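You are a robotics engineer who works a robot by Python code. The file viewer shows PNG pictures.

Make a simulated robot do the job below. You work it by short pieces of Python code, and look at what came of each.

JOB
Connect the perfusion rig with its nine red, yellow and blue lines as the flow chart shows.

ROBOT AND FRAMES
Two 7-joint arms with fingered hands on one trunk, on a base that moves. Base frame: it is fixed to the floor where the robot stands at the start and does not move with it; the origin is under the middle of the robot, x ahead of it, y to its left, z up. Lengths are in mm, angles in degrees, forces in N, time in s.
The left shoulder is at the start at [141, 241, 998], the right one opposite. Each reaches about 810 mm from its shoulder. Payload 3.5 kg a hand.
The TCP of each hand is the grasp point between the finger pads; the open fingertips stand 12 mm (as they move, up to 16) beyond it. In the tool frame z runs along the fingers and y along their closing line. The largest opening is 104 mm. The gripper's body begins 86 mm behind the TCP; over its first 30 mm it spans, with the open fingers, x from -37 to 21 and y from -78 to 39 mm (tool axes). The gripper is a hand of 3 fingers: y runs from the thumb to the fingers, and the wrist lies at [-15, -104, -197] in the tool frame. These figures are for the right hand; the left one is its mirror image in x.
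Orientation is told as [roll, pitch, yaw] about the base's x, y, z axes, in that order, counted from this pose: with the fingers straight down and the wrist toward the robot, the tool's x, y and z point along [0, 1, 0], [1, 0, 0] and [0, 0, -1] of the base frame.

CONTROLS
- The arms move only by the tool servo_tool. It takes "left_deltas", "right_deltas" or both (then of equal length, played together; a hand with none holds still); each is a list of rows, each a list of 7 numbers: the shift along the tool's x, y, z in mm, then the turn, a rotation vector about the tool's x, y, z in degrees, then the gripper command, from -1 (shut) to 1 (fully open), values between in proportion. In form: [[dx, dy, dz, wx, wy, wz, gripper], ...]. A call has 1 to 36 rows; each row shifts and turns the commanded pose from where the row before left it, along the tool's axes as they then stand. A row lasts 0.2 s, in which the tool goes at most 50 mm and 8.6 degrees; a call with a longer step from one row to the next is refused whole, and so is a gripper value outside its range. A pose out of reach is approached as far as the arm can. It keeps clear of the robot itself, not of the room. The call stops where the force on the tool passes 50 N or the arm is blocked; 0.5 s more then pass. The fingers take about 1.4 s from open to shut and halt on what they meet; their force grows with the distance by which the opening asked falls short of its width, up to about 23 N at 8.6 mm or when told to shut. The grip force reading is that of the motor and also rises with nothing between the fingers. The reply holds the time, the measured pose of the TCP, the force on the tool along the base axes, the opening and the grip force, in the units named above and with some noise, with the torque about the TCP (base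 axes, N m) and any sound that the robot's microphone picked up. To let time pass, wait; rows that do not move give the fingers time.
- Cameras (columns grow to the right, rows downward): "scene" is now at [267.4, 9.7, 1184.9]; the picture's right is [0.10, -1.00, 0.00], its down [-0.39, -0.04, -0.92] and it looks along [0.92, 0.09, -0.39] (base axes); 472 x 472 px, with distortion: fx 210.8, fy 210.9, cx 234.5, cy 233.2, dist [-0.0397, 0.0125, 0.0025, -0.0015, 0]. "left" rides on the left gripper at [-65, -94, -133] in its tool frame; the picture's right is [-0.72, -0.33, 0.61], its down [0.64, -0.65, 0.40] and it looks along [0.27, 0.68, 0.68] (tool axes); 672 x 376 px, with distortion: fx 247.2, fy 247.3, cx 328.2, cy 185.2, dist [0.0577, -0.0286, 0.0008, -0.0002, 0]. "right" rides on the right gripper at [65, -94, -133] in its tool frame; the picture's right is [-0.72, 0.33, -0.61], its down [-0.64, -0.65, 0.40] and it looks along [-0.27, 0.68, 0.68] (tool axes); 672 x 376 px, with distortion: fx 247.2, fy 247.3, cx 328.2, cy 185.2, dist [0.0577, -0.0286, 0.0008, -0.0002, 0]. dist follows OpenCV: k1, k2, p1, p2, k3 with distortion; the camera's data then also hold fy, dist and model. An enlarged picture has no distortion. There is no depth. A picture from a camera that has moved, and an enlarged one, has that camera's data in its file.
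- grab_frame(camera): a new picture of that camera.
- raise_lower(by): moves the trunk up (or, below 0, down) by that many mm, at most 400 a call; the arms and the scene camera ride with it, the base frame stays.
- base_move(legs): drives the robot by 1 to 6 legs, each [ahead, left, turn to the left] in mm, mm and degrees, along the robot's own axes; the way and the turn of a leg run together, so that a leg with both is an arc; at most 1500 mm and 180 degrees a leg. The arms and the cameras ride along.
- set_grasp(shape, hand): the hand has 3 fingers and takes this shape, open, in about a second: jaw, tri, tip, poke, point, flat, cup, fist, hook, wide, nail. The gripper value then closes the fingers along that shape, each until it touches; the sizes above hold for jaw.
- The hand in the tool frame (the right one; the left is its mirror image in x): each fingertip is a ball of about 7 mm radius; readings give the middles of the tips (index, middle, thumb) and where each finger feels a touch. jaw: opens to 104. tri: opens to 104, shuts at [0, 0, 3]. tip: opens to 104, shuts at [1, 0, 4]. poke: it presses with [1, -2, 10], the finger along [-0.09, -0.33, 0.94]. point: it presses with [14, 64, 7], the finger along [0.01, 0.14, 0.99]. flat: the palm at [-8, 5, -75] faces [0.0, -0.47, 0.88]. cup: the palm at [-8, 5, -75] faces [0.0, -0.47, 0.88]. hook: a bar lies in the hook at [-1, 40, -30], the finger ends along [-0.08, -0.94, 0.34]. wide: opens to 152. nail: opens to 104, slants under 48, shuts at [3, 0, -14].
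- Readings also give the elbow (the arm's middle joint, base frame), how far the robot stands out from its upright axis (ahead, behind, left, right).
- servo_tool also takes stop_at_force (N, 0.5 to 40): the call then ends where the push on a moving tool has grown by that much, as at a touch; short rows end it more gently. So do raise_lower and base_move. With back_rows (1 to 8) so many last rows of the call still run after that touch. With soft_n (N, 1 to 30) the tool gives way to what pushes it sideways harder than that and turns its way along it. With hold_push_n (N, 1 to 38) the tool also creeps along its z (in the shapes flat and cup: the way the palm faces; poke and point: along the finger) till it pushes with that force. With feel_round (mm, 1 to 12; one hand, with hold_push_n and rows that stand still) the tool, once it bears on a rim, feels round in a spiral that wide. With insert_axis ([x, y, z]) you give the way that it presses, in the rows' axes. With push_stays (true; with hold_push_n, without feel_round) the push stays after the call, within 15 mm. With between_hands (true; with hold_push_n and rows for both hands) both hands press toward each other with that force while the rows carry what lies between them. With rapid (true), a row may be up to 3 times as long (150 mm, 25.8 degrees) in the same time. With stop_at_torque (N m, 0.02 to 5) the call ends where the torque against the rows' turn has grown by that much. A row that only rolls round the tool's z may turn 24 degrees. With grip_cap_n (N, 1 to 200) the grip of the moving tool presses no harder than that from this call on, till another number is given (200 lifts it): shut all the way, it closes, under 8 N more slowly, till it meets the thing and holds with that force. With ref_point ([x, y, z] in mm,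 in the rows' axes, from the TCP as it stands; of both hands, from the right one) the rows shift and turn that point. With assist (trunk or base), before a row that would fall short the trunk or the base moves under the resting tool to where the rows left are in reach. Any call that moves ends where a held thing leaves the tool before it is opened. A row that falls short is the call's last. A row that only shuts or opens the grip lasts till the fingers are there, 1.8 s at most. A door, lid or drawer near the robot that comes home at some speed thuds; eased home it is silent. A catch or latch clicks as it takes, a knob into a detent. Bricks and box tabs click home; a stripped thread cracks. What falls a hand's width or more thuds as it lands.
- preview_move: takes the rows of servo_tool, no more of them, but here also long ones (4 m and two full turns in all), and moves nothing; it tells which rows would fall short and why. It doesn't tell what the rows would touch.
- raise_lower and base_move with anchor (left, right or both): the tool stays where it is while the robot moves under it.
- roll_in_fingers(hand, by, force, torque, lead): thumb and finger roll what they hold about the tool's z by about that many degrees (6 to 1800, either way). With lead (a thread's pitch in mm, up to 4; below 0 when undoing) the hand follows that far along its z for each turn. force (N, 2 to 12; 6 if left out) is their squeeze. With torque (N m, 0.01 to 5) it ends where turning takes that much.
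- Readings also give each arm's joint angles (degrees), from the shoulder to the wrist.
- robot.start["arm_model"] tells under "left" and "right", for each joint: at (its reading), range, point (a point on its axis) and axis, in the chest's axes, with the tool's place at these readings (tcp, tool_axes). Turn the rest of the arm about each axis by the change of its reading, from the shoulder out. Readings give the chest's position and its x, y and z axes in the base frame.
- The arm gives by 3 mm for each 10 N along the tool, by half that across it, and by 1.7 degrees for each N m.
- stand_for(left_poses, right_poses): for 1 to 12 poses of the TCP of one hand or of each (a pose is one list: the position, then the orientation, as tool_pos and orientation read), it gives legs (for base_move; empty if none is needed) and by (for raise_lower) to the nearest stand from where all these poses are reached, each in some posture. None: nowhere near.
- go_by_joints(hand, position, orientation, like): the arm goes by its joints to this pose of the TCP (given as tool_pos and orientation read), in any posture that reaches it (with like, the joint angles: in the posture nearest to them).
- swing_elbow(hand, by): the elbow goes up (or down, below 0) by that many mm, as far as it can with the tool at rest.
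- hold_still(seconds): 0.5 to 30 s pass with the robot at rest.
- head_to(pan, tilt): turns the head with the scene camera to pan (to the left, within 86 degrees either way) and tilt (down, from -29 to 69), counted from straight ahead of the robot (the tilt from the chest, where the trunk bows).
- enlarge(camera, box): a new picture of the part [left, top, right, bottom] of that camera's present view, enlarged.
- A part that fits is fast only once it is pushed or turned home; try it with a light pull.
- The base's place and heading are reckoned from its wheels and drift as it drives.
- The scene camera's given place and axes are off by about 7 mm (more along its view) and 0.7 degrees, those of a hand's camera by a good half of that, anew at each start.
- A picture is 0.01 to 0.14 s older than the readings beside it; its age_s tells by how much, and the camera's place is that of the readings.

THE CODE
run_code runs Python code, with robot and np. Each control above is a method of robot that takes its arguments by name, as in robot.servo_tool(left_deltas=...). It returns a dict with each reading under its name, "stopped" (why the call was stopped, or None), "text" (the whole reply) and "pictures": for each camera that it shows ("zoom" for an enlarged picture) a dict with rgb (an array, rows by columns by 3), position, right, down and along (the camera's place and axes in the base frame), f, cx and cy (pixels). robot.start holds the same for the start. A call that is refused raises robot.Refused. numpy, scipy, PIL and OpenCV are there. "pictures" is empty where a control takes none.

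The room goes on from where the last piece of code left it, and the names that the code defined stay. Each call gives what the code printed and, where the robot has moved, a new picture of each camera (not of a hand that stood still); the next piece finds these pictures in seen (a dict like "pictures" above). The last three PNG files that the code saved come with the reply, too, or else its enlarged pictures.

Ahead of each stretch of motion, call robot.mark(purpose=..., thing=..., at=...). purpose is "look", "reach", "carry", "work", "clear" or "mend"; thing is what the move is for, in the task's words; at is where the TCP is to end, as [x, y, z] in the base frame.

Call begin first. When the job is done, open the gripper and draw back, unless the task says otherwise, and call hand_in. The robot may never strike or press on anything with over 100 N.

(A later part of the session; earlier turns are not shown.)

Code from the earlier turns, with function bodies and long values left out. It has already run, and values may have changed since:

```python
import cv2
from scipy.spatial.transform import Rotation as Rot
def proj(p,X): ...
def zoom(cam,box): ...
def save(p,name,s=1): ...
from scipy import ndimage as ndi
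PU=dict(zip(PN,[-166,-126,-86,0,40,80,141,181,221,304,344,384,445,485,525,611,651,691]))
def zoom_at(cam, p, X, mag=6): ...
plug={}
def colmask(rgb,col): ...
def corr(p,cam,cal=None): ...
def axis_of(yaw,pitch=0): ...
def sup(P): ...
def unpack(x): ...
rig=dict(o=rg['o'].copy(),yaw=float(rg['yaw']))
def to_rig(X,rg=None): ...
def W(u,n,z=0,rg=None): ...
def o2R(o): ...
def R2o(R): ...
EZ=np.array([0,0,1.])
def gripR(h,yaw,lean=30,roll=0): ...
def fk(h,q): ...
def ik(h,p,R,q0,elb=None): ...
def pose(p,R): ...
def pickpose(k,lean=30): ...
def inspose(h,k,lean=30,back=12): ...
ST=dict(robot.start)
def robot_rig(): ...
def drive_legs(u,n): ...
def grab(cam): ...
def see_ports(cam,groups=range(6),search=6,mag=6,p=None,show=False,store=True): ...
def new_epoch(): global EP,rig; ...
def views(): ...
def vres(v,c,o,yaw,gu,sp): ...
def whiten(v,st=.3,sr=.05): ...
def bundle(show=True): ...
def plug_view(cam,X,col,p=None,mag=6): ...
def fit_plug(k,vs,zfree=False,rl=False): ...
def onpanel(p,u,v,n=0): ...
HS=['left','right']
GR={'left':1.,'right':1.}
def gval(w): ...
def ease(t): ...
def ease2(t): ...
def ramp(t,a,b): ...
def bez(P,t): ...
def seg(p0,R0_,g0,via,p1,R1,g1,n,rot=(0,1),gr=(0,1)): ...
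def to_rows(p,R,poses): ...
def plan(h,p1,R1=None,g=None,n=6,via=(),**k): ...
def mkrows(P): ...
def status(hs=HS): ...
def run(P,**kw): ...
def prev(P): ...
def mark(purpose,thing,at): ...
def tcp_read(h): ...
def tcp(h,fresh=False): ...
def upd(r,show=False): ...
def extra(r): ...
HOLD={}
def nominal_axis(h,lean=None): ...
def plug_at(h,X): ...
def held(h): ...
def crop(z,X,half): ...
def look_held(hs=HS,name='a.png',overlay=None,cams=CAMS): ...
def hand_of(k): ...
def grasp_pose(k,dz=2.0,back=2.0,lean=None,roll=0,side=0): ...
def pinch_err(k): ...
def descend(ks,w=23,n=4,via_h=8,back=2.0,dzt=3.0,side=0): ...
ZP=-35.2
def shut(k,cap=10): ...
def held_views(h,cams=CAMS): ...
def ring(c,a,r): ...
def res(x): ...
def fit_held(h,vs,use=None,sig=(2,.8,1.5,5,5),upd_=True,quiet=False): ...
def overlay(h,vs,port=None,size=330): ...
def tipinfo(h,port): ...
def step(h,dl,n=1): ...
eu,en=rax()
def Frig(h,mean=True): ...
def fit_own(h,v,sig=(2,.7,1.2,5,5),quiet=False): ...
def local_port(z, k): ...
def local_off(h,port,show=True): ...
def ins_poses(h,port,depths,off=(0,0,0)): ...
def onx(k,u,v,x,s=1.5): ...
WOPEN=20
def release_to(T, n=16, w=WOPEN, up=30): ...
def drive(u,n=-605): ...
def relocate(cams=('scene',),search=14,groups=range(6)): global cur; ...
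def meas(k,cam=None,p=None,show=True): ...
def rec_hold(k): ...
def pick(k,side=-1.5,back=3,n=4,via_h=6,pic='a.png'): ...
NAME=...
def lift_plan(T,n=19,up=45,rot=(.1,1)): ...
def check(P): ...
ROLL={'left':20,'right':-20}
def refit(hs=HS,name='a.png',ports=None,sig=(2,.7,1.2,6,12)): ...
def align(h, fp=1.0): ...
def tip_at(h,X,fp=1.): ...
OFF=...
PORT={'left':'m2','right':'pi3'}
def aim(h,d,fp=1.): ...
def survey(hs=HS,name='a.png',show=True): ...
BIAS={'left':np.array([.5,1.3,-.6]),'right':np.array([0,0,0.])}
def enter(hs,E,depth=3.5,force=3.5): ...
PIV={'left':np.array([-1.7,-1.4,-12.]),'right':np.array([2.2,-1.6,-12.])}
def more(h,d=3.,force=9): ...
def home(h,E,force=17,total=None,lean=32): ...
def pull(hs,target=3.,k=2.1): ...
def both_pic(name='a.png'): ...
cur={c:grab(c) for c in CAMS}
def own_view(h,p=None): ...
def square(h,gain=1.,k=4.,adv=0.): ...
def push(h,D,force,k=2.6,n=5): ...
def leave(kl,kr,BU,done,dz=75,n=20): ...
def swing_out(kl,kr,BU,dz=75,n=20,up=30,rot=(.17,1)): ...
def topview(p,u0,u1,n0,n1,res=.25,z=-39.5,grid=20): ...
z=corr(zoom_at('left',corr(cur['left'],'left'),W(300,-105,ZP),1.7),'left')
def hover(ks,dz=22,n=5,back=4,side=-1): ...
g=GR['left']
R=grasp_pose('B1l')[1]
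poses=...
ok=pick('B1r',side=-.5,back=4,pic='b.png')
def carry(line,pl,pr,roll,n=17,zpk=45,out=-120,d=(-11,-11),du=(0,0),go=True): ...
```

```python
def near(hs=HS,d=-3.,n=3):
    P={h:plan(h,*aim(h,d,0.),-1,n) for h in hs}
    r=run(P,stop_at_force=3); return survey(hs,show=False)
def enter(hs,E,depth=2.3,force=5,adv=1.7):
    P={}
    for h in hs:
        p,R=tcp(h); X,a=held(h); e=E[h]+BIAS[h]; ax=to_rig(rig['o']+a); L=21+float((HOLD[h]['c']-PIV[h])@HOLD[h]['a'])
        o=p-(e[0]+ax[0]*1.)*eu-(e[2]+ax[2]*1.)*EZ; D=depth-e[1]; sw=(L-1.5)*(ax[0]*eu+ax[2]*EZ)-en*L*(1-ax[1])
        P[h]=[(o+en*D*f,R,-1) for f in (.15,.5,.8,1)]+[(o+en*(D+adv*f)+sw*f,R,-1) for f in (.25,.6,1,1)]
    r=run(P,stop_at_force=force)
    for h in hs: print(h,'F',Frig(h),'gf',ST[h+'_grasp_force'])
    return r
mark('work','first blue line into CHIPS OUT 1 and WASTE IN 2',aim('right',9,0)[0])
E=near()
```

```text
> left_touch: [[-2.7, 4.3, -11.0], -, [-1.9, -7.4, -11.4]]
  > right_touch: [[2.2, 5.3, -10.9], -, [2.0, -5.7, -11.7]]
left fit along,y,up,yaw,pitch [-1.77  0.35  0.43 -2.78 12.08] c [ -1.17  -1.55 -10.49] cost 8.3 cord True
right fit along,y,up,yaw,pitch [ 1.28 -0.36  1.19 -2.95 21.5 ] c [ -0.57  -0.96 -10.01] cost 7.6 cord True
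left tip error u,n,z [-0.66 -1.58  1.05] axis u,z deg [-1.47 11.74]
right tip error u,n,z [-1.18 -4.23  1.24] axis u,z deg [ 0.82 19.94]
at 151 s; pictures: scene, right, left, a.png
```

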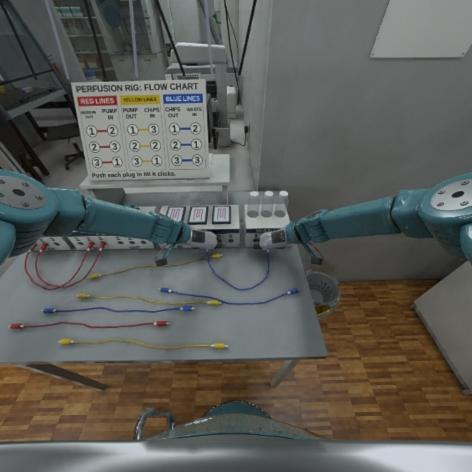

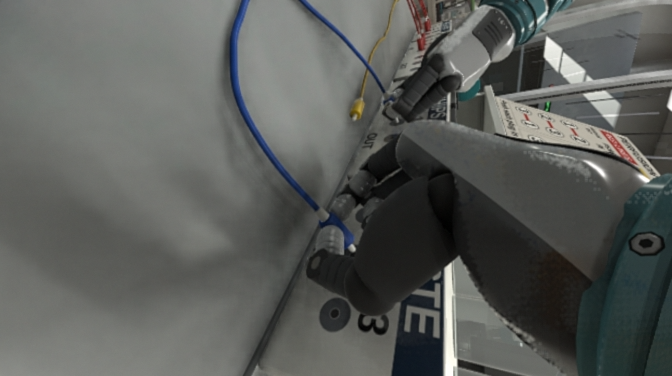

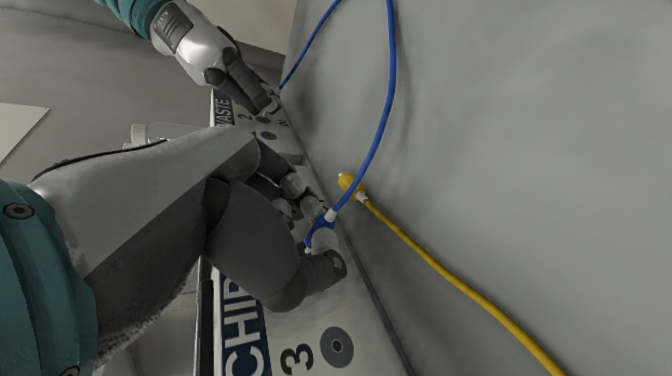

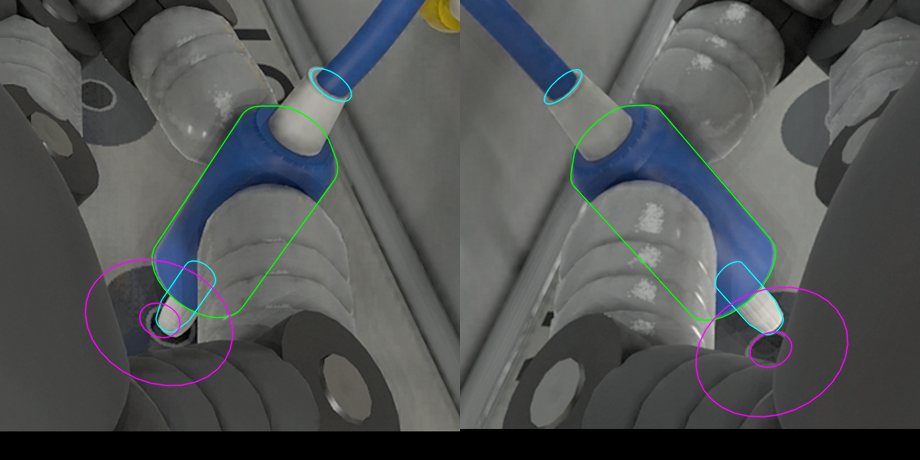

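```python
r=enter(HS,E); E=survey(show=False)
```

```text
STOPPED: stopped in row 8 (right hand): the force on the tool changed by as much as was asked; the commanded pose now lies on the row's line, as far along as the tool got
  > left_touch: [[-2.1, 3.9, -10.5], -, [-2.5, -8.4, -8.3]]
  > right_touch: [[-0.3, 4.6, -9.4], -, [0.6, -6.3, -10.1]]
left F [-1.11 -1.59 -1.6 ] gf 22.9
right F [-1.22 -1.33 -2.8 ] gf 23.2
left fit along,y,up,yaw,pitch [-2.02  0.27 -0.53 -1.42 10.9 ] c [-1.87 -1.73 -9.79] cost 7.7 cord True
right fit along,y,up,yaw,pitch [ 1.49 -0.28 -0.06 -2.04 12.1 ] c [-0.13 -1.13 -8.83] cost 6.7 cord True
left tip error u,n,z [-0.65  0.69  0.9 ] axis u,z deg [-0.23 10.65]
right tip error u,n,z [-0.37  2.75  0.2 ] axis u,z deg [ 0.05 11.6 ]
at 154 s; pictures: scene, right, a.png
```

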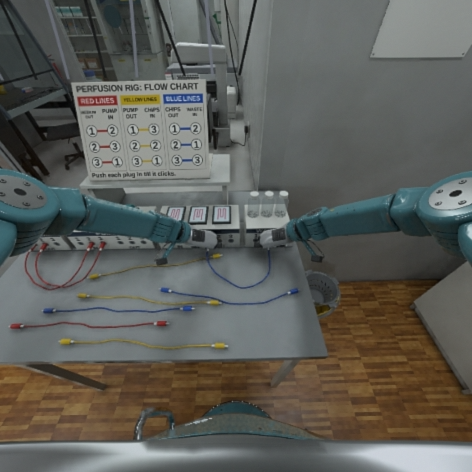

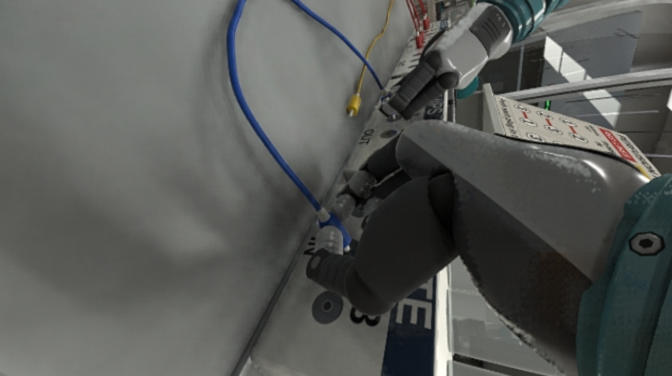

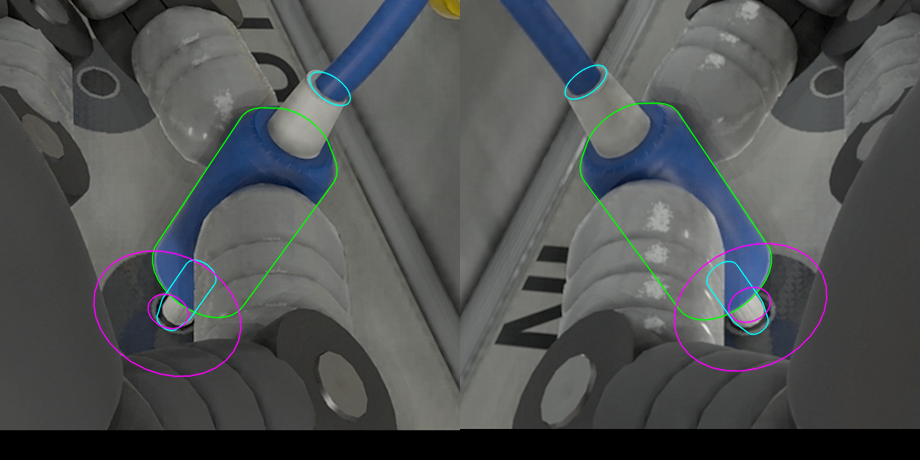

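```python
def level(hs,adv=1.5,cap=7,k=2.6,extra_=1.1):
    P={}
    for h in hs:
        p,R=tcp(h); X,a=held(h); ax=to_rig(rig['o']+a); F=Frig(h); L=21+float((HOLD[h]['c']-PIV[h])@HOLD[h]['a'])
        sw=(L-2)*extra_*(ax[0]*eu+ax[2]*EZ)-en*L*(1-ax[1])+(F[0]*eu+F[2]*EZ)/k
        P[h]=[(p+en*adv*f+sw*f,R,-1) for f in (.15,.5,.85,1,1)]
    r=run(P,grip_cap_n=cap)
    for h in hs: print(h,'F',Frig(h),'gf',ST[h+'_grasp_force'])
level(HS,adv=1.8); E=survey(show=False)
```

```text
> left_touch: [[-2.1, 4.4, -9.7], -, [-0.9, -7.6, -8.8]]
  > right_touch: [[1.2, 4.9, -10.3], -, [2.8, -6.9, -11.2]]
left F [ 0.12 -3.53 -1.6 ] gf 7.3
right F [-0.22 -0.77 -2.3 ] gf 7.4
left fit along,y,up,yaw,pitch [-2.43  0.4  -0.58 -4.85  2.01] c [-2.25 -2.6  -9.95] cost 9.5 cord True
right fit along,y,up,yaw,pitch [ 0.6   0.04 -0.68 -0.65  3.4 ] c [ 0.95 -1.41 -8.74] cost 6.8 cord True
left tip error u,n,z [-1.34  0.32  1.23] axis u,z deg [-3.46  1.74]
right tip error u,n,z [-0.24  2.7   0.29] axis u,z deg [-1.47  3.22]
at 155 s; pictures: scene, right, left, a.png
```

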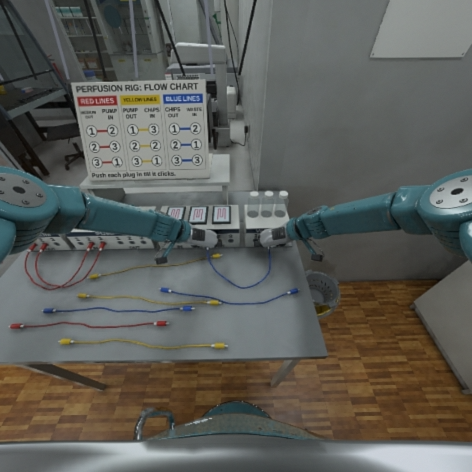

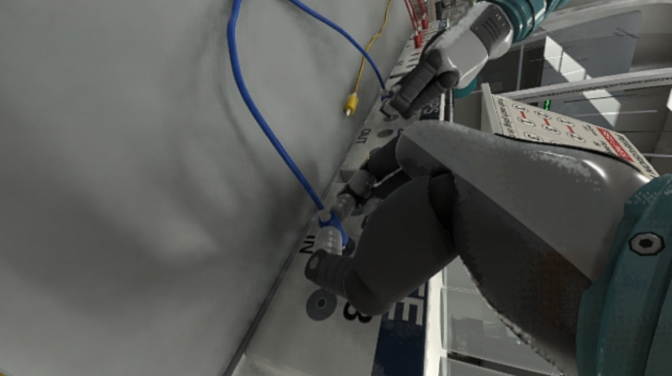

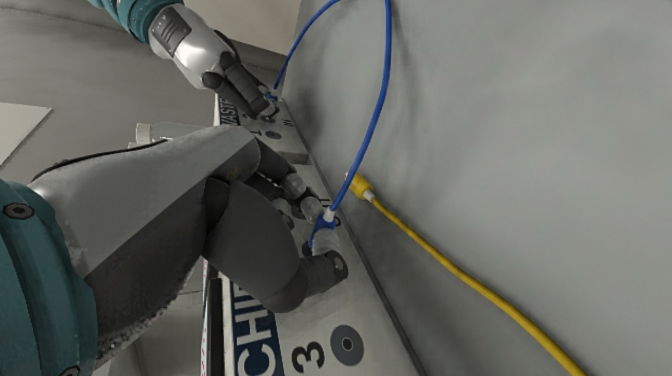

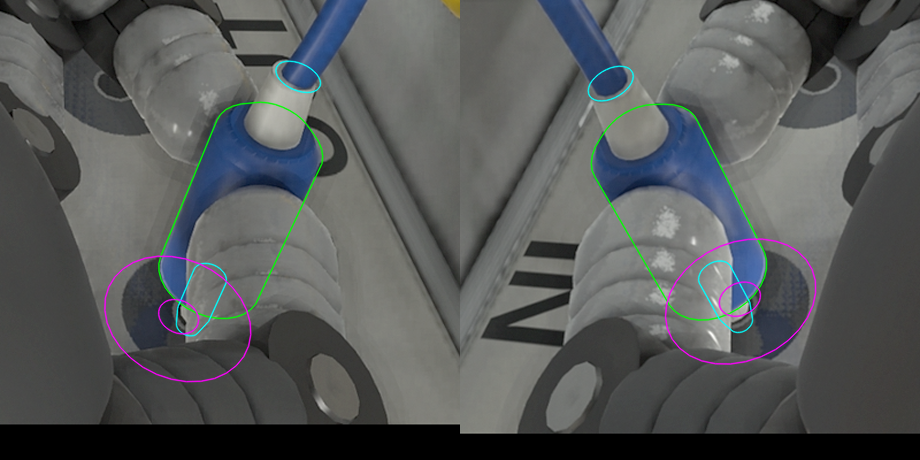

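```python
BIAS={'left':np.array([1.,1.8,-1.]),'right':np.array([-.2,.3,-.2])}
def push(h,E,force=15,k=3.,D=None,gain=.8):
    p,R=tcp(h); X,a=held(h); F=Frig(h); T=X+a*19; v=np.cross(a,en)*gain; lat=(F[0]*eu+F[2]*EZ)/k
    D=D or float(np.clip(9-(E[h][1]+BIAS[h][1])+(13+F[1])/2.2,4,14)); out=[]
    for f,s in [(.06,.5),(.16,1),(.36,1),(.58,1),(.8,1),(1,1)]:
        M=Rot.from_rotvec(v*s).as_matrix(); out.append((T+M@(p-T)+lat*s+en*D*f,M@R,-1))
    r=run({h:out},stop_at_force=force,grip_cap_n=200); p,R=tcp(h)
    print(h,'push',round(D,1),'F',Frig(h),'pinch',to_rig(p+R@PIV[h])-[PU[PORT[h]],0,0]-OFF[h],'gf',ST[h+'_grasp_force'],'CLICK' if 'heard' in r else 'no click'); return 'heard' in r
def pull(hs,target=3.5):
    # draw back till the plug holds against a light pull
    for h in hs:
        p,R=tcp(h); F=Frig(h); d=float(np.clip((target-F[1])/1.9,2,10)); lat=(F[0]*eu+F[2]*EZ)/5
        P={h:[(p+lat*.5-en*d*.5,R,-1)]+[(p+lat-en*d,R,-1)]*3}; r=run(P); p,R=tcp(h)
        print(h,'pull',Frig(h),'pinch',to_rig(p+R@PIV[h])-[PU[PORT[h]],0,0]-OFF[h])
ok=push('left',E); both_pic()
```

```text
> left_touch: [[-1.7, 4.4, -10.4], -, [-1.9, -7.7, -8.0]]
  > right_touch: [[0.7, 5.1, -10.0], -, [2.5, -6.7, -11.1]]
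  > heard: snap
left push 11.2 F [-0.88 -9.19 -3.3 ] pinch [ -0.08 -12.99   3.73] gf 23.0 CLICK
at 157 s; pictures: scene, left, a.png
```

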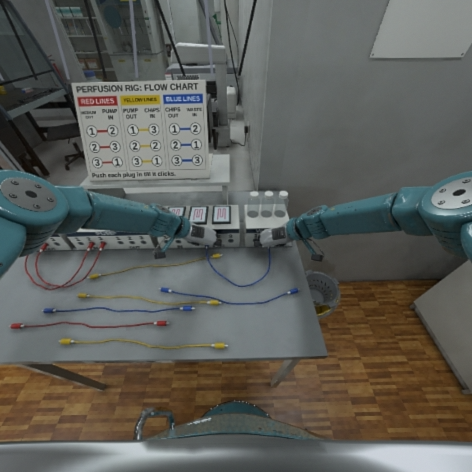

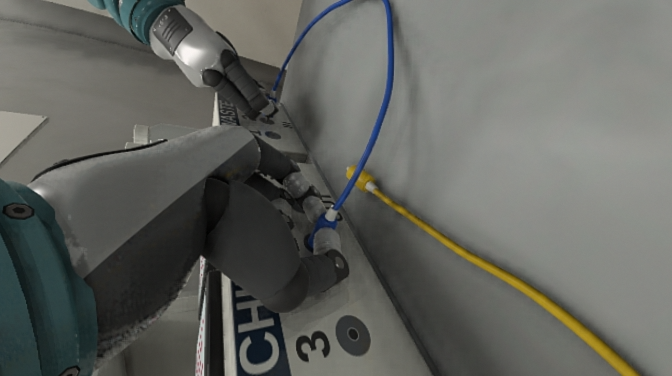

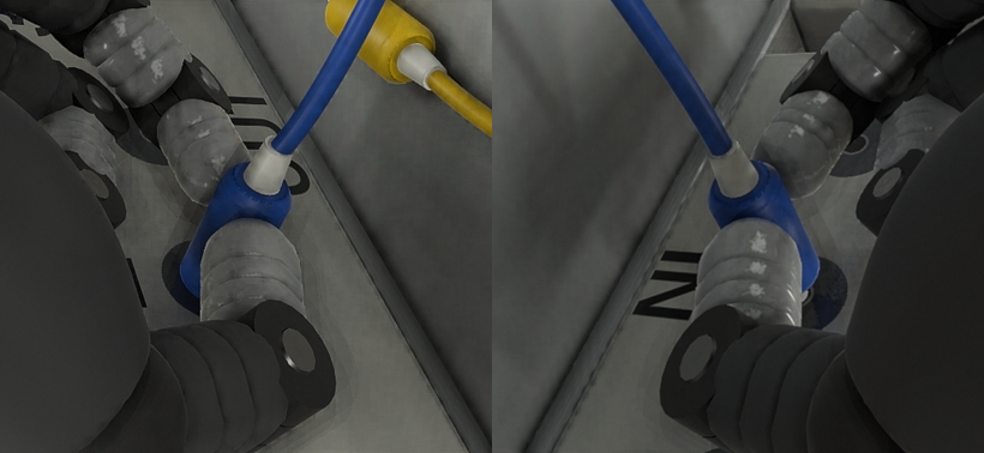

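```python
pull(['left'])
E.update(survey(['right'],show=False))
if push('right',E): pull(['right'])
both_pic()
```

```text
> left_mean force: [0.77, -0.02, -1.11]
  > left_touch: [[-2.9, 4.6, -8.6], -, [-1.6, -7.9, -8.7]]
  > right_mean force: [-1.64, -0.24, -0.77]
  > right_touch: [[0.8, 4.2, -8.9], -, [1.4, -7.2, -9.4]]
left pull [ 0.32  0.7  -1.11] pinch [ -0.89 -15.07   1.62]
right fit along,y,up,yaw,pitch [ 0.94 -0.62 -1.41 -0.63  2.87] c [ 1.02 -0.92 -7.94] cost 7.7 cord True
right tip error u,n,z [-0.69  3.29  0.03] axis u,z deg [-1.3   2.65]
  > left_touch: [[-0.9, 3.5, -9.0], -, [0.0, -8.4, -8.2]]
  > right_touch: [[2.6, 4.8, -10.4], -, [2.2, -6.9, -9.0]]
right push 10.6 F [  1.5  -11.51  -1.6 ] pinch [  0.61 -13.56   0.62] gf 22.9 no click
at 160 s; pictures: scene, right, a.png
```

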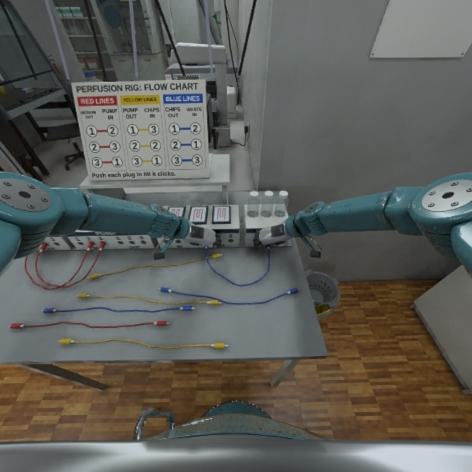

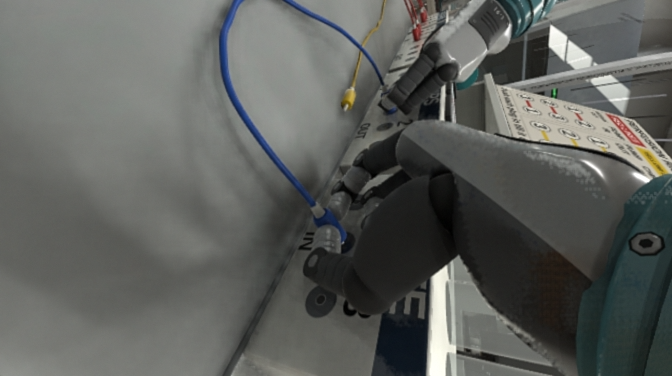

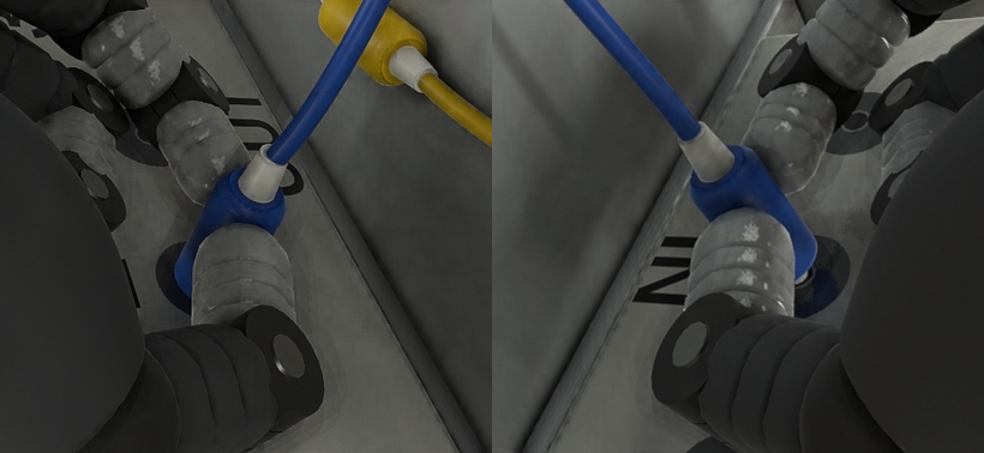

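```python
E.update(survey(['right'],show=True)); X,a=held('right'); print('centre',to_rig(X)-[PU[PORT['right']],0,0]-OFF['right']); status(['right'])
```

```text
right fit along,y,up,yaw,pitch [-2.82 -0.37 -1.95 -0.8  12.2 ] c [ 4.54 -1.52 -9.35] cost 10.2 cord True
    w1 (array([2.12, 0.22]), 27, 3.8)
    w2 (array([2.08, 0.29]), 40, 17.0)
    w3 (array([1.82, 0.5 ]), 64, 25.0)
right w2 offset u,n,z [ 1.57  0.59 -0.04]
right tip error u,n,z [-0.59  5.15  0.11] axis u,z deg [-0.37  9.43]
centre [ -0.46 -15.56  -3.35]
right rig [643.88  -6.66  -9.58] F [  1.5  -11.51  -1.6 ] w 6.8 gf 22.9 tips [[6.4, 9.3, -14.1], [-9.3, -2.4, -59.1], [5.4, -11.6, -15.0]] q [91, 17, -138, 60, 10, 20, 47]
at 160 s; pictures: a.png
```

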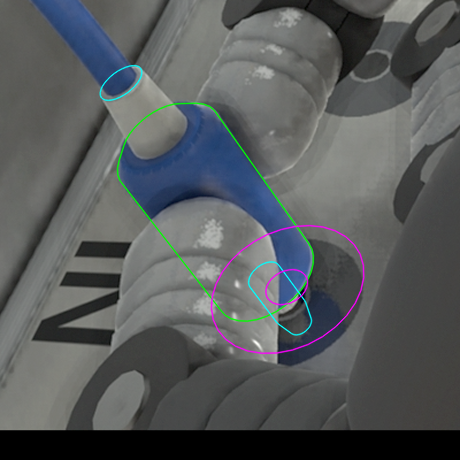

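```python
p,R=tcp('right'); h='right'
r=run({h:[(p+EZ*dz+en*dn,R,-1) for dz,dn in [(1.6,-.5),(3.2,0),(3.8,1.2),(4,2.5)]]},stop_at_force=8); p,R=tcp(h)
print(h,'F',Frig(h),'pinch',to_rig(p+R@PIV[h])-[PU[PORT[h]],0,0]-OFF[h])
if 'heard' in r: pull(['right'],4.5)
else: E.update(survey(['right'],show=False))
both_pic('b.png')
```

```text
> left_touch: [[-0.6, 4.7, -9.7], -, [0.4, -8.1, -7.4]]
  > right_touch: [[2.8, 4.7, -10.1], [-18.2, 24.3, -26.3], [2.7, -6.9, -9.8]]
  > heard: snap
right F [-0.86 -5.83 -7.3 ] pinch [-0.34 -9.79  3.  ]
  > left_mean force: [-3.25, -0.1, -2.1]
  > left_touch: [[-1.3, 2.8, -7.0], -, [0.2, -7.7, -7.5]]
  > right_mean force: [1.27, 0.81, -6.31]
  > right_touch: [[3.3, 4.3, -8.9], -, [3.4, -6.5, -8.7]]
right pull [-0.25  1.49 -6.31] pinch [ -0.08 -11.81   2.93]
at 162 s; pictures: scene, right, b.png
```

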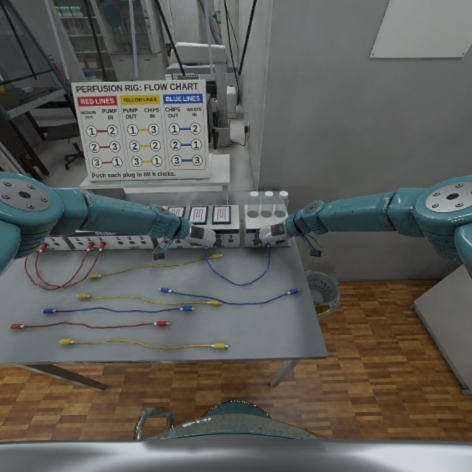

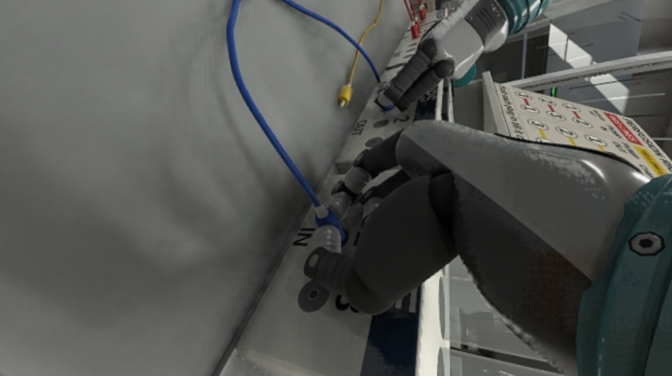

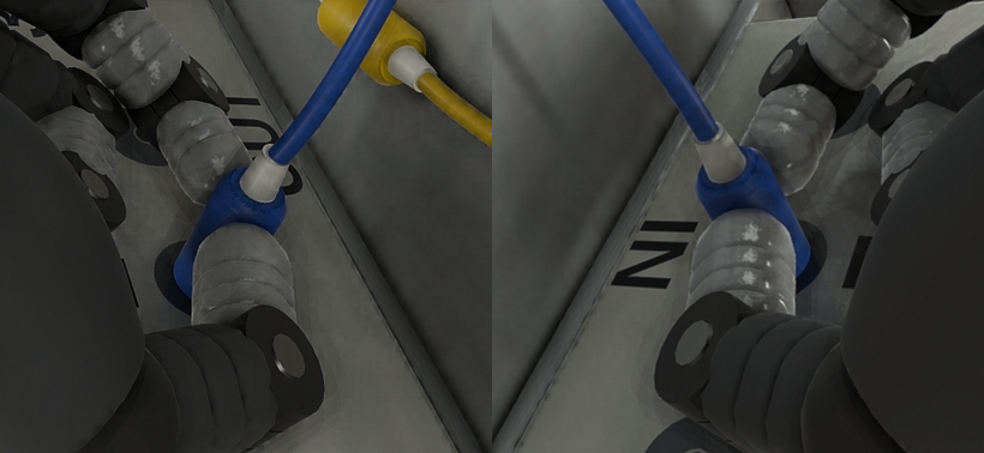

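```python
def upvec(h):
    R=tcp(h)[1]; u=np.cross(R[:,1],en); return u/np.linalg.norm(u)*np.sign(u[2])
def push(h,E,force=16,k=3.,D=None,gain=.8,ff=2.4):
    p,R=tcp(h); X,a=held(h); F=Frig(h); T=X+a*19; v=np.cross(a,en)*gain; lat=(F[0]*eu+F[2]*EZ)/k
    D=D or float(np.clip(9-(E[h][1]+BIAS[h][1])+(13+F[1])/2.0,4,14)); out=[]; up=upvec(h)
    for f,s in [(.06,.5),(.16,1),(.36,1),(.58,1),(.8,1),(1,1)]:
        M=Rot.from_rotvec(v*s).as_matrix(); out.append((T+M@(p-T)+lat*s+en*D*f+up*ff*min(1,f*1.25),M@R,-1))
    r=run({h:out},stop_at_force=force,grip_cap_n=200); p,R=tcp(h)
    print(h,'push',round(D,1),'F',Frig(h),'pinch',to_rig(p+R@PIV[h])-[PU[PORT[h]],0,0]-OFF[h],'gf',ST[h+'_grasp_force'],'CLICK' if 'heard' in r else 'no click'); return 'heard' in r
def pull(hs,target=4.5):
    for h in hs:
        p,R=tcp(h); F=Frig(h); d=float(np.clip((target-F[1])/1.8,2,11)); lat=(F[0]*eu+F[2]*EZ)/3
        P={h:[(p+lat*.5-en*d*.5,R,-1)]+[(p+lat-en*d,R,-1)]*3}; r=run(P); p,R=tcp(h)
        print(h,'pull',Frig(h),'pinch',to_rig(p+R@PIV[h])-[PU[PORT[h]],0,0]-OFF[h])
def let_go(hs,line):
    P={}
    for h in hs:
        p,R=tcp(h); F=Frig(h); P[h]=[(p,R,gval(WOPEN))]
    mark('clear',NAME[line],p+EZ*40); r=run(P)
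def swing(h,k,BU=0,dz=24,n=20,up=30,rot=(.15,.9),zv=60,back=4):
    t,Rt=grasp_pose(k,dz=dz,back=back,side=-1); t=t-eu*BU; p,R=tcp(h); u_=R@np.array([0,0,-1.])
    m=to_rig((p+t)/2); via=[W(m[0],min(to_rig(t)[1]*.7,-115),zv)]
    if dz<50: via.append(t+EZ*55)
    return plan(h,t,Rt,None,n,via=[p+u_*up,p+u_*up*2.2]+via,rot=rot)
let_go(HS,'B1'); both_pic('b.png')
P={'left':swing('left','B2l'),'right':swing('right','B2r')}
for a,b in list(zip(P['left'],P['right']))[::2]: print(to_rig(a[0]),to_rig(b[0]))
if check(P):
    mark('reach','plugs of the second blue line',grasp_pose('B2r')[0])
    r=run(P); status()
    for k in ['B2l','B2r']: meas(k); print('  pinch',pinch_err(k))
```

```text
> left_mean force: [-0.15, -0.53, -0.62]
  > right_mean force: [-0.39, 0.09, -0.23]
  > right_touch: [-, [-13.9, 32.1, -27.4], -]
[439.98 -11.68  -2.73] [644.55  -5.55  -2.27]
[437.47 -21.81  12.2 ] [645.54 -14.79  11.71]
[428.58 -38.96  27.3 ] [649.55 -31.35  26.52]
[412.69 -61.18  37.39] [657.5  -54.61  37.19]
[392.25 -85.34  41.41] [668.42 -81.43  41.9 ]
[ 369.73 -109.14   39.52] [ 680.99 -108.83   40.32]
[ 347.47 -130.66   31.84] [ 693.7  -134.     32.26]
[ 328.16 -147.89   18.46] [ 704.59 -153.75   17.88]
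[ 315.19 -158.63    0.68] [ 711.38 -165.05   -0.39]
[ 310.37 -162.35  -16.42] [ 713.64 -168.57  -16.6 ]
spread 403 204 max turn 7.9 ['every row is in reach']
left rig [ 310.08 -162.68  -23.1 ] F [ 0.35  1.59 -0.4 ] w 20.2 gf 0.0 tips [[-2.6, 17.1, -12.8], [6.8, -3.9, -47.3], [-3.6, -18.0, -14.6]] q [80, 32, -119, 110, 23, -89, 86]
right rig [ 714.12 -170.63  -18.13] F [-0.58  0.68  0.2 ] w 19.7 gf 0.0 tips [[1.0, 18.7, -12.4], [-9.1, -4.4, -46.9], [3.6, -18.2, -14.9]] q [80, 24, -118, 107, 29, -93, 89]
B2l left [ 320.53 -164.81   76.88] was [ 315.17 -162.5 ] 85.5 err 0.29
  pinch [ 1.48  0.82 23.38]
B2r right [ 705.96 -175.55  -72.33] was [ 708.17 -168.08] -90.1 err 0.28
  pinch [-0.06  4.62 28.07]
at 169 s; pictures: scene, right, left, b.png
```

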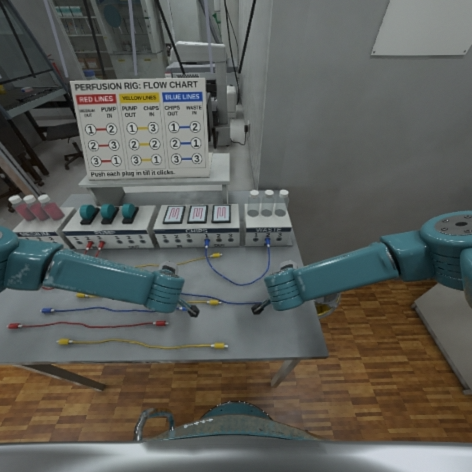

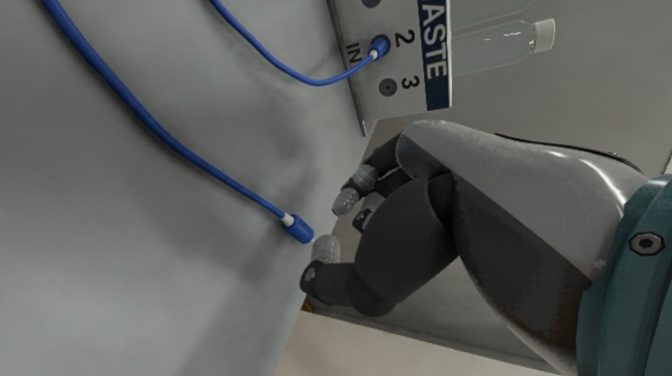

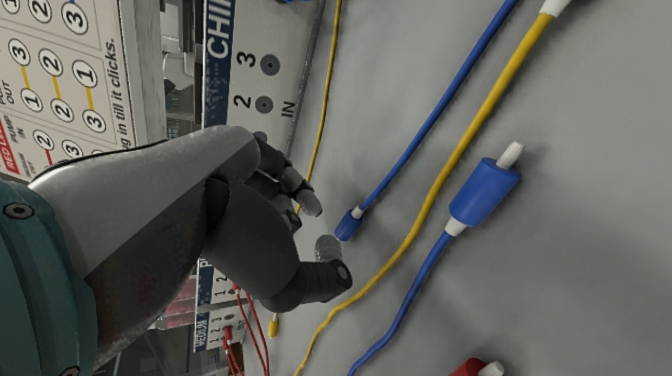

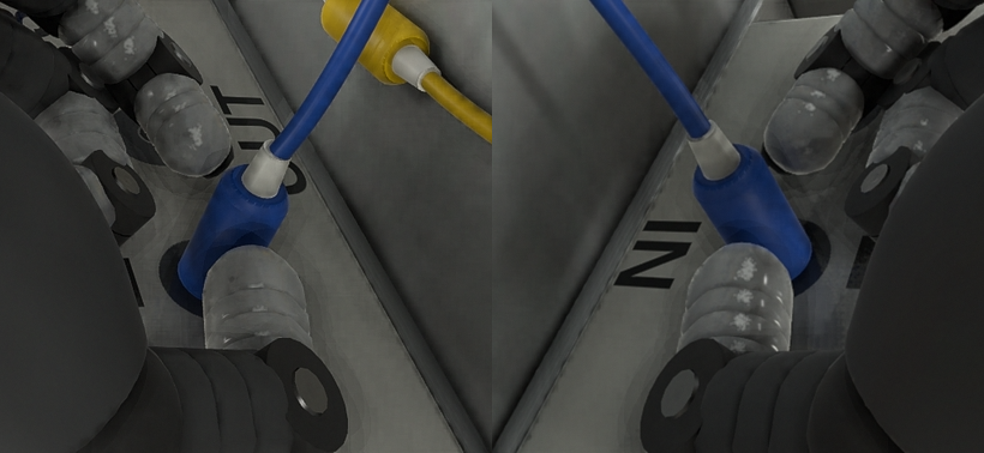

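```python
def cord_near(k,col,cam=None,rng=70):
    cam=cam or hand_of(k); X=W(*plug[k]['r']); p=corr(grab(cam),cam); z=corr(zoom_at(cam,p,X,1.8),cam)
    a=axis_of(plug[k]['yaw']+rig['yaw']); y=gripR(hand_of(k),plug[k]['yaw']+rig['yaw'])[:,1]; out={}
    for c in col:
        m=colmask(z['rgb'],c)>.33; res=[]
        for s in (-25,-10,0,10):
            ys=np.arange(-rng,rng,.5); Q=X+a*s+np.outer(ys,y); Q[:,2]=rig['o'][2]-39.5; uv=proj(z,Q)
            v=ndi.map_coordinates(m.astype(float),[uv[:,1],uv[:,0]],order=1)>.5; lab,n=ndi.label(v)
            res.append((s,[round(float(ys[lab==i].mean())) for i in range(1,n+1)]))
        print(k,c,res)
cord_near('B2l','Y'); cord_near('B2r','B')
```

```text
B2l Y [(-25, [-36]), (-10, [-38]), (0, [-39]), (10, [-40])]
B2r B [(-25, [2]), (-10, [-3]), (0, [3]), (10, [3])]
at 169 s; pictures: 813_zoom.png, 815_zoom.png
```

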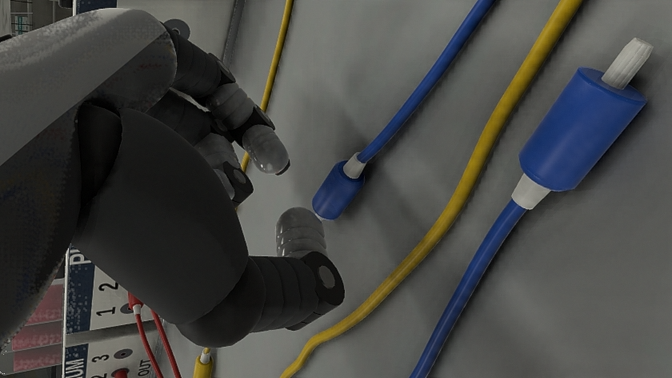

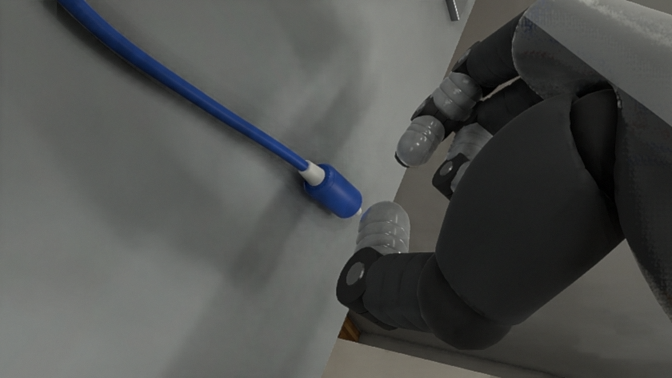

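```python
def pick2(kl,kr,back=4.5,side=(-.5,-.5)):
    P={}
    for k,s in zip((kl,kr),side): P.update(descend([k],w=WOPEN,n=3,via_h=4,back=back,dzt=2.0,side=s))
    r=run(P,stop_at_force=3.0); es=[pinch_err(k) for k in (kl,kr)]; print('pinch',es)
    if not all(e[2]<6.5 and abs(e[1])<5 and -8<e[0]<-1 for e in es): print('NOT SHUT'); status(); both_pic(); return False
    P={h:[(*tcp(h),GR[h])]*2+[(*tcp(h),-1)]*2 for h in HS}
    r=run(P,hold_push_n=3,grip_cap_n=10)
    for k in (kl,kr): rec_hold(k)
    status(); both_pic()
    return all(6<ST[h+'_grip_width']<13.5 and ST[h+'_grasp_force']>3 for h in HS)
hover(['B2l','B2r'],dz=16,n=4,back=4.5,side=-.5)
ok=pick2('B2l','B2r'); print(ok)
```

```text
B2l left [ 320.33 -163.6    67.5 ] was [ 320.53 -164.81] 76.9 err 0.54
  pinch [-5.67 -0.61 16.77]
B2r right [ 705.74 -175.65  -70.06] was [ 705.96 -175.55] -72.3 err 0.38
  pinch [-5.75 -0.42 15.34]
STOPPED: stopped in row 6 (left hand): the force on the tool changed by as much as was asked; the commanded pose now lies on the row's line, as far along as the tool got
pinch [array([-3.23,  0.28,  3.17]), array([-3.73,  0.64,  2.96])]
  > left_mean force: [0.41, 0.26, 3.15]
  > left_touch: [[-4.8, 5.5, -10.3], -, [-3.2, -7.7, -13.0]]
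  > right_mean force: [0.58, 0.55, 3.07]
  > right_touch: [[5.7, 5.9, -9.2], -, [3.7, -6.9, -14.5]]
left held at [ -1.18  -1.   -10.  ] pinch err [-3.08  0.37  2.67]
right held at [  2.23  -1.   -10.26] pinch err [-2.56  0.53  1.22]
left rig [ 314.9  -162.54  -43.93] F [-0.51  1.09  3.  ] w 9.6 gf 9.4 tips [[-2.3, 10.7, -13.0], [6.8, -3.9, -47.3], [-2.2, -13.5, -14.9]] q [78, 33, -122, 110, 16, -82, 83]
right rig [ 712.37 -172.69  -45.14] F [0.01 1.3  2.6 ] w 9.7 gf 9.6 tips [[2.7, 11.1, -13.2], [-9.1, -4.4, -46.9], [2.3, -13.6, -14.6]] q [79, 29, -124, 111, 16, -81, 82]
True
at 173 s; pictures: scene, right, left, a.png
```

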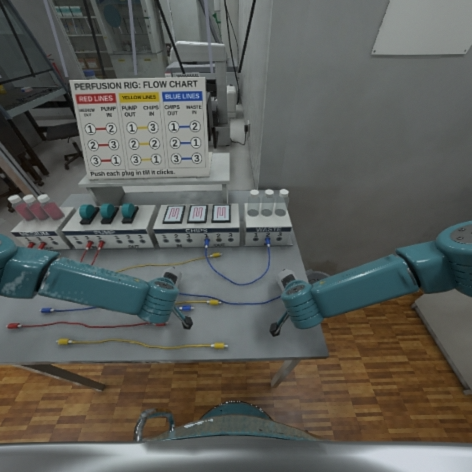

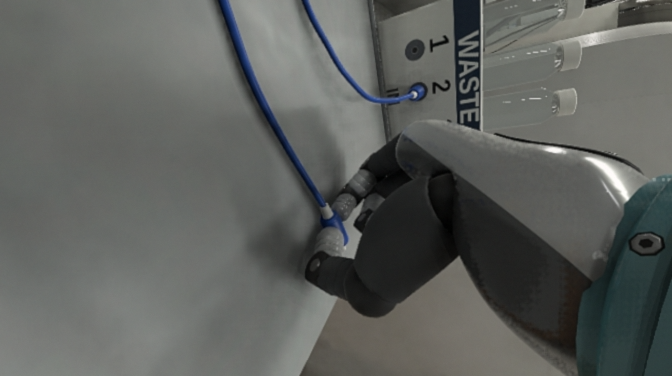

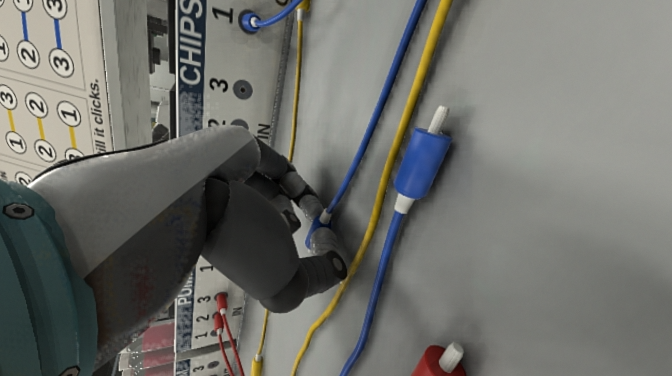

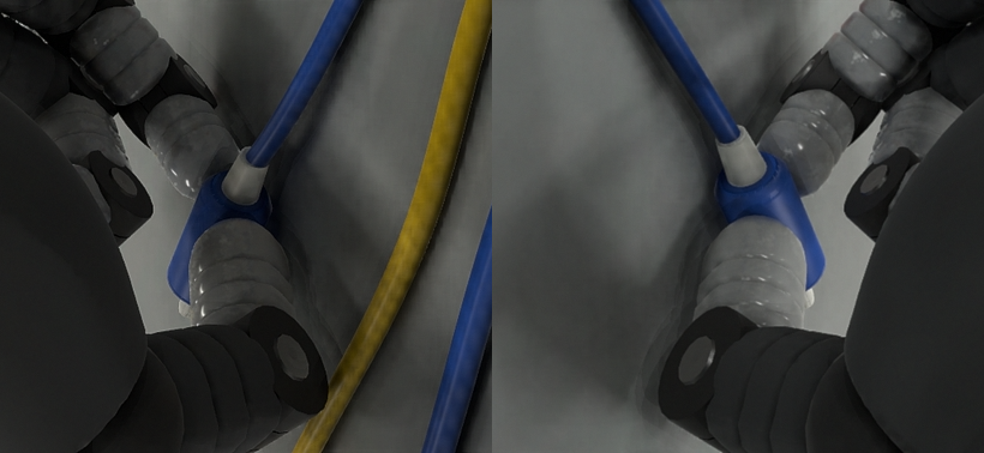

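```python
def carry(line,pl,pr,roll,n=19,zpk=75,wait=None,nmid=-105,go=True,drop=3.):
    ROLL.update(roll); PORT.update(left=pl,right=pr); OFF.clear(); P={}
    for i,h in enumerate(HS):
        w=np.array(wait) if (wait is not None and h=='right') else np.array([0,-11,-drop])
        t,Rt=tip_at(h,W(PU[PORT[h]]+w[0],w[1],w[2]),0.); p,R=tcp(h); a=to_rig(p); b=to_rig(t)
        via=[p+EZ*60,W(a[0]*.85+b[0]*.15,(a[1]+nmid)/2,zpk+35),W(a[0]*.3+b[0]*.7,nmid,zpk+35),W(b[0],nmid+10,b[2]+40),t-en*25+EZ*4]
        P[h]=plan(h,t,Rt,-1,n,via=via,rot=(.06,.94))
    mark('carry',NAME[line]+' to its ports',t)
    if check(P) and go:
        r=run(P,grip_cap_n=200); status(); return None if r['stopped'] else survey(show=False)
    for a,b in list(zip(P['left'],P['right']))[::2]: print(to_rig(a[0]),to_rig(b[0]))
E=carry('B2','co2','w1',dict(left=20,right=20),wait=(36,-24,26))
```

```text
spread 397 167 max turn 6.1 ['every row is in reach']
  > left_touch: [[-1.5, 4.1, -13.3], -, [-2.4, -8.4, -14.7]]
  > right_touch: [[1.1, 4.3, -9.8], -, [1.3, -7.9, -11.1]]
left rig [476.72 -24.69 -14.69] F [0.89 0.82 0.4 ] w 6.4 gf 10.5 tips [[-4.2, 8.7, -14.5], [8.0, -2.3, -58.6], [-3.0, -13.4, -15.2]] q [88, 12, -120, 68, 77, -31, -33]
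right rig [642.2  -38.56  17.89] F [ 0.21 -1.29  0.1 ] w 7.3 gf 9.6 tips [[3.1, 9.9, -13.8], [-8.4, -1.8, -59.1], [3.1, -13.5, -15.4]] q [95, 22, -124, 82, 77, -28, -34]
left fit along,y,up,yaw,pitch [ 1.71  0.17  1.73 -3.04  9.95] c [  1.16  -2.18 -10.65] cost 8.0 cord True
right fit along,y,up,yaw,pitch [ 0.98  0.05 -0.33 -2.69  3.85] c [ 1.55 -1.75 -9.49] cost 7.4 cord True
left tip error u,n,z [-0.04 -7.96 -0.18] axis u,z deg [0.56 9.88]
right tip error u,n,z [ 35.14 -24.26  26.21] axis u,z deg [0.85 4.72]
at 178 s; pictures: scene, right, left, a.png
```

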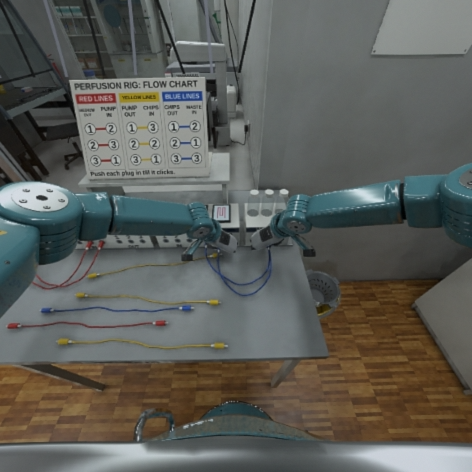

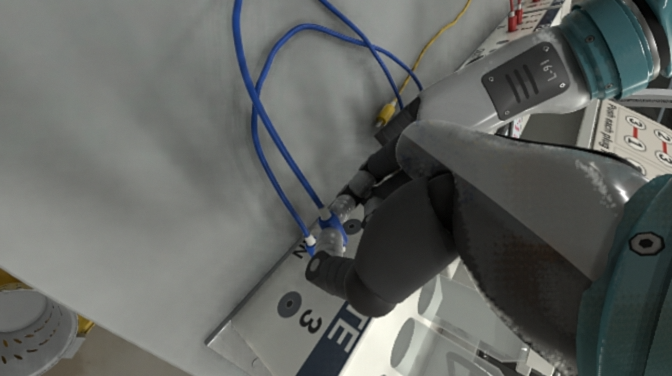

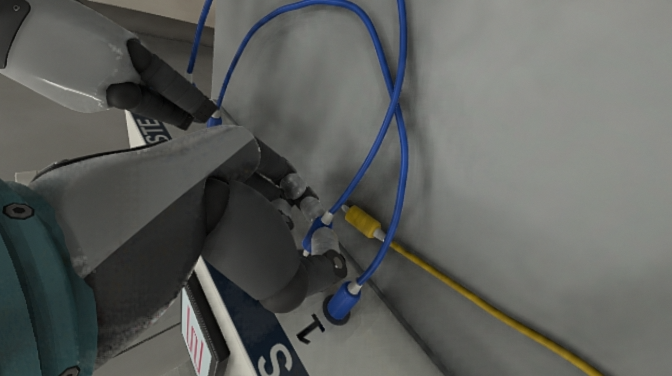

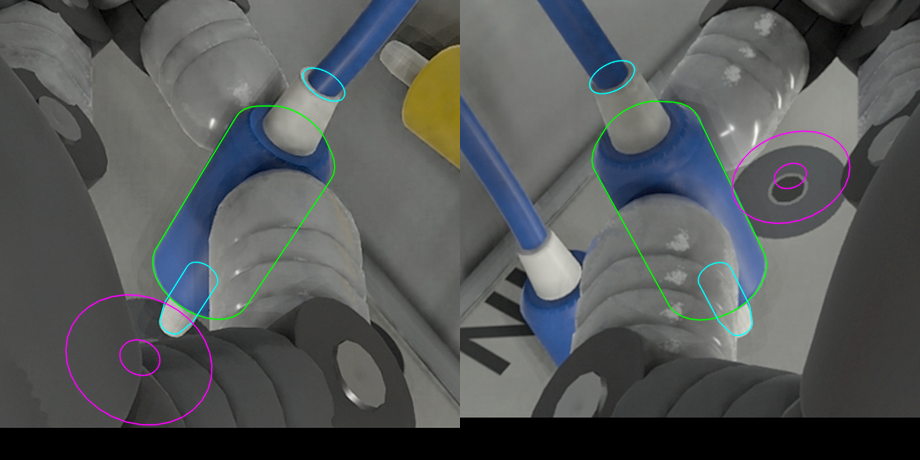

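```python
def near(hs=HS,d=-3.5,n=2):
    P={}
    for h in hs:
        t,R=aim(h,d-BIAS[h][1],0.); t=t-BIAS[h][0]*eu-BIAS[h][2]*EZ; P[h]=plan(h,t,R,-1,n)
    r=run(P,stop_at_force=3); return survey(hs,show=False)
def enter(hs,E,depth=3.0,force=4):
    P={}
    for h in hs:
        p,R=tcp(h); X,a=held(h); e=E[h]+BIAS[h]; ax=to_rig(rig['o']+a)
        o=p-(e[0]+ax[0]*1.)*eu-(e[2]+ax[2]*1.)*EZ; D=depth-e[1]
        P[h]=[(o+en*D*f,R,-1) for f in (.15,.45,.75,1)]
    r=run(P,stop_at_force=force)
    for h in hs: print(h,'F',Frig(h),'gf',ST[h+'_grasp_force'])
    return survey(hs,show=False)
def inside(h,E):
    e=E[h]+BIAS[h]; return e[1]>1.0 and np.hypot(e[0],e[2])<1.6
def tilt(h): return np.degrees(np.arccos(held(h)[1]@en))
mark('work','left plug of the second blue line into CHIPS OUT 2',aim('left',9,0)[0])
E.update(near(['left'])); E.update(enter(['left'],E)); print(inside('left',E),tilt('left'))
```

```text
> left_touch: [[-3.7, 4.2, -13.0], -, [-3.3, -8.3, -13.8]]
  > right_touch: [[1.1, 4.3, -9.9], -, [1.2, -8.6, -11.1]]
left fit along,y,up,yaw,pitch [ 1.49 -0.07  1.79 -3.19  9.66] c [  1.    -2.32 -10.81] cost 9.0 cord True
left tip error u,n,z [-0.05 -5.84  1.85] axis u,z deg [3.02 8.97]
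  > left_touch: [[-1.5, 3.8, -12.2], -, [-3.6, -8.5, -12.6]]
  > right_touch: [[0.8, 4.4, -10.6], -, [1.2, -7.7, -10.8]]
left F [ 1.01 -1.19  0.1 ] gf 12.6
left fit along,y,up,yaw,pitch [ 1.73 -0.27  2.02 -2.81 12.8 ] c [  1.32  -2.07 -10.89] cost 9.2 cord True
left tip error u,n,z [0.1  0.39 0.58] axis u,z deg [ 4.38 11.59]
True 12.484144238797414
at 180 s; pictures: scene, left, a.png
```

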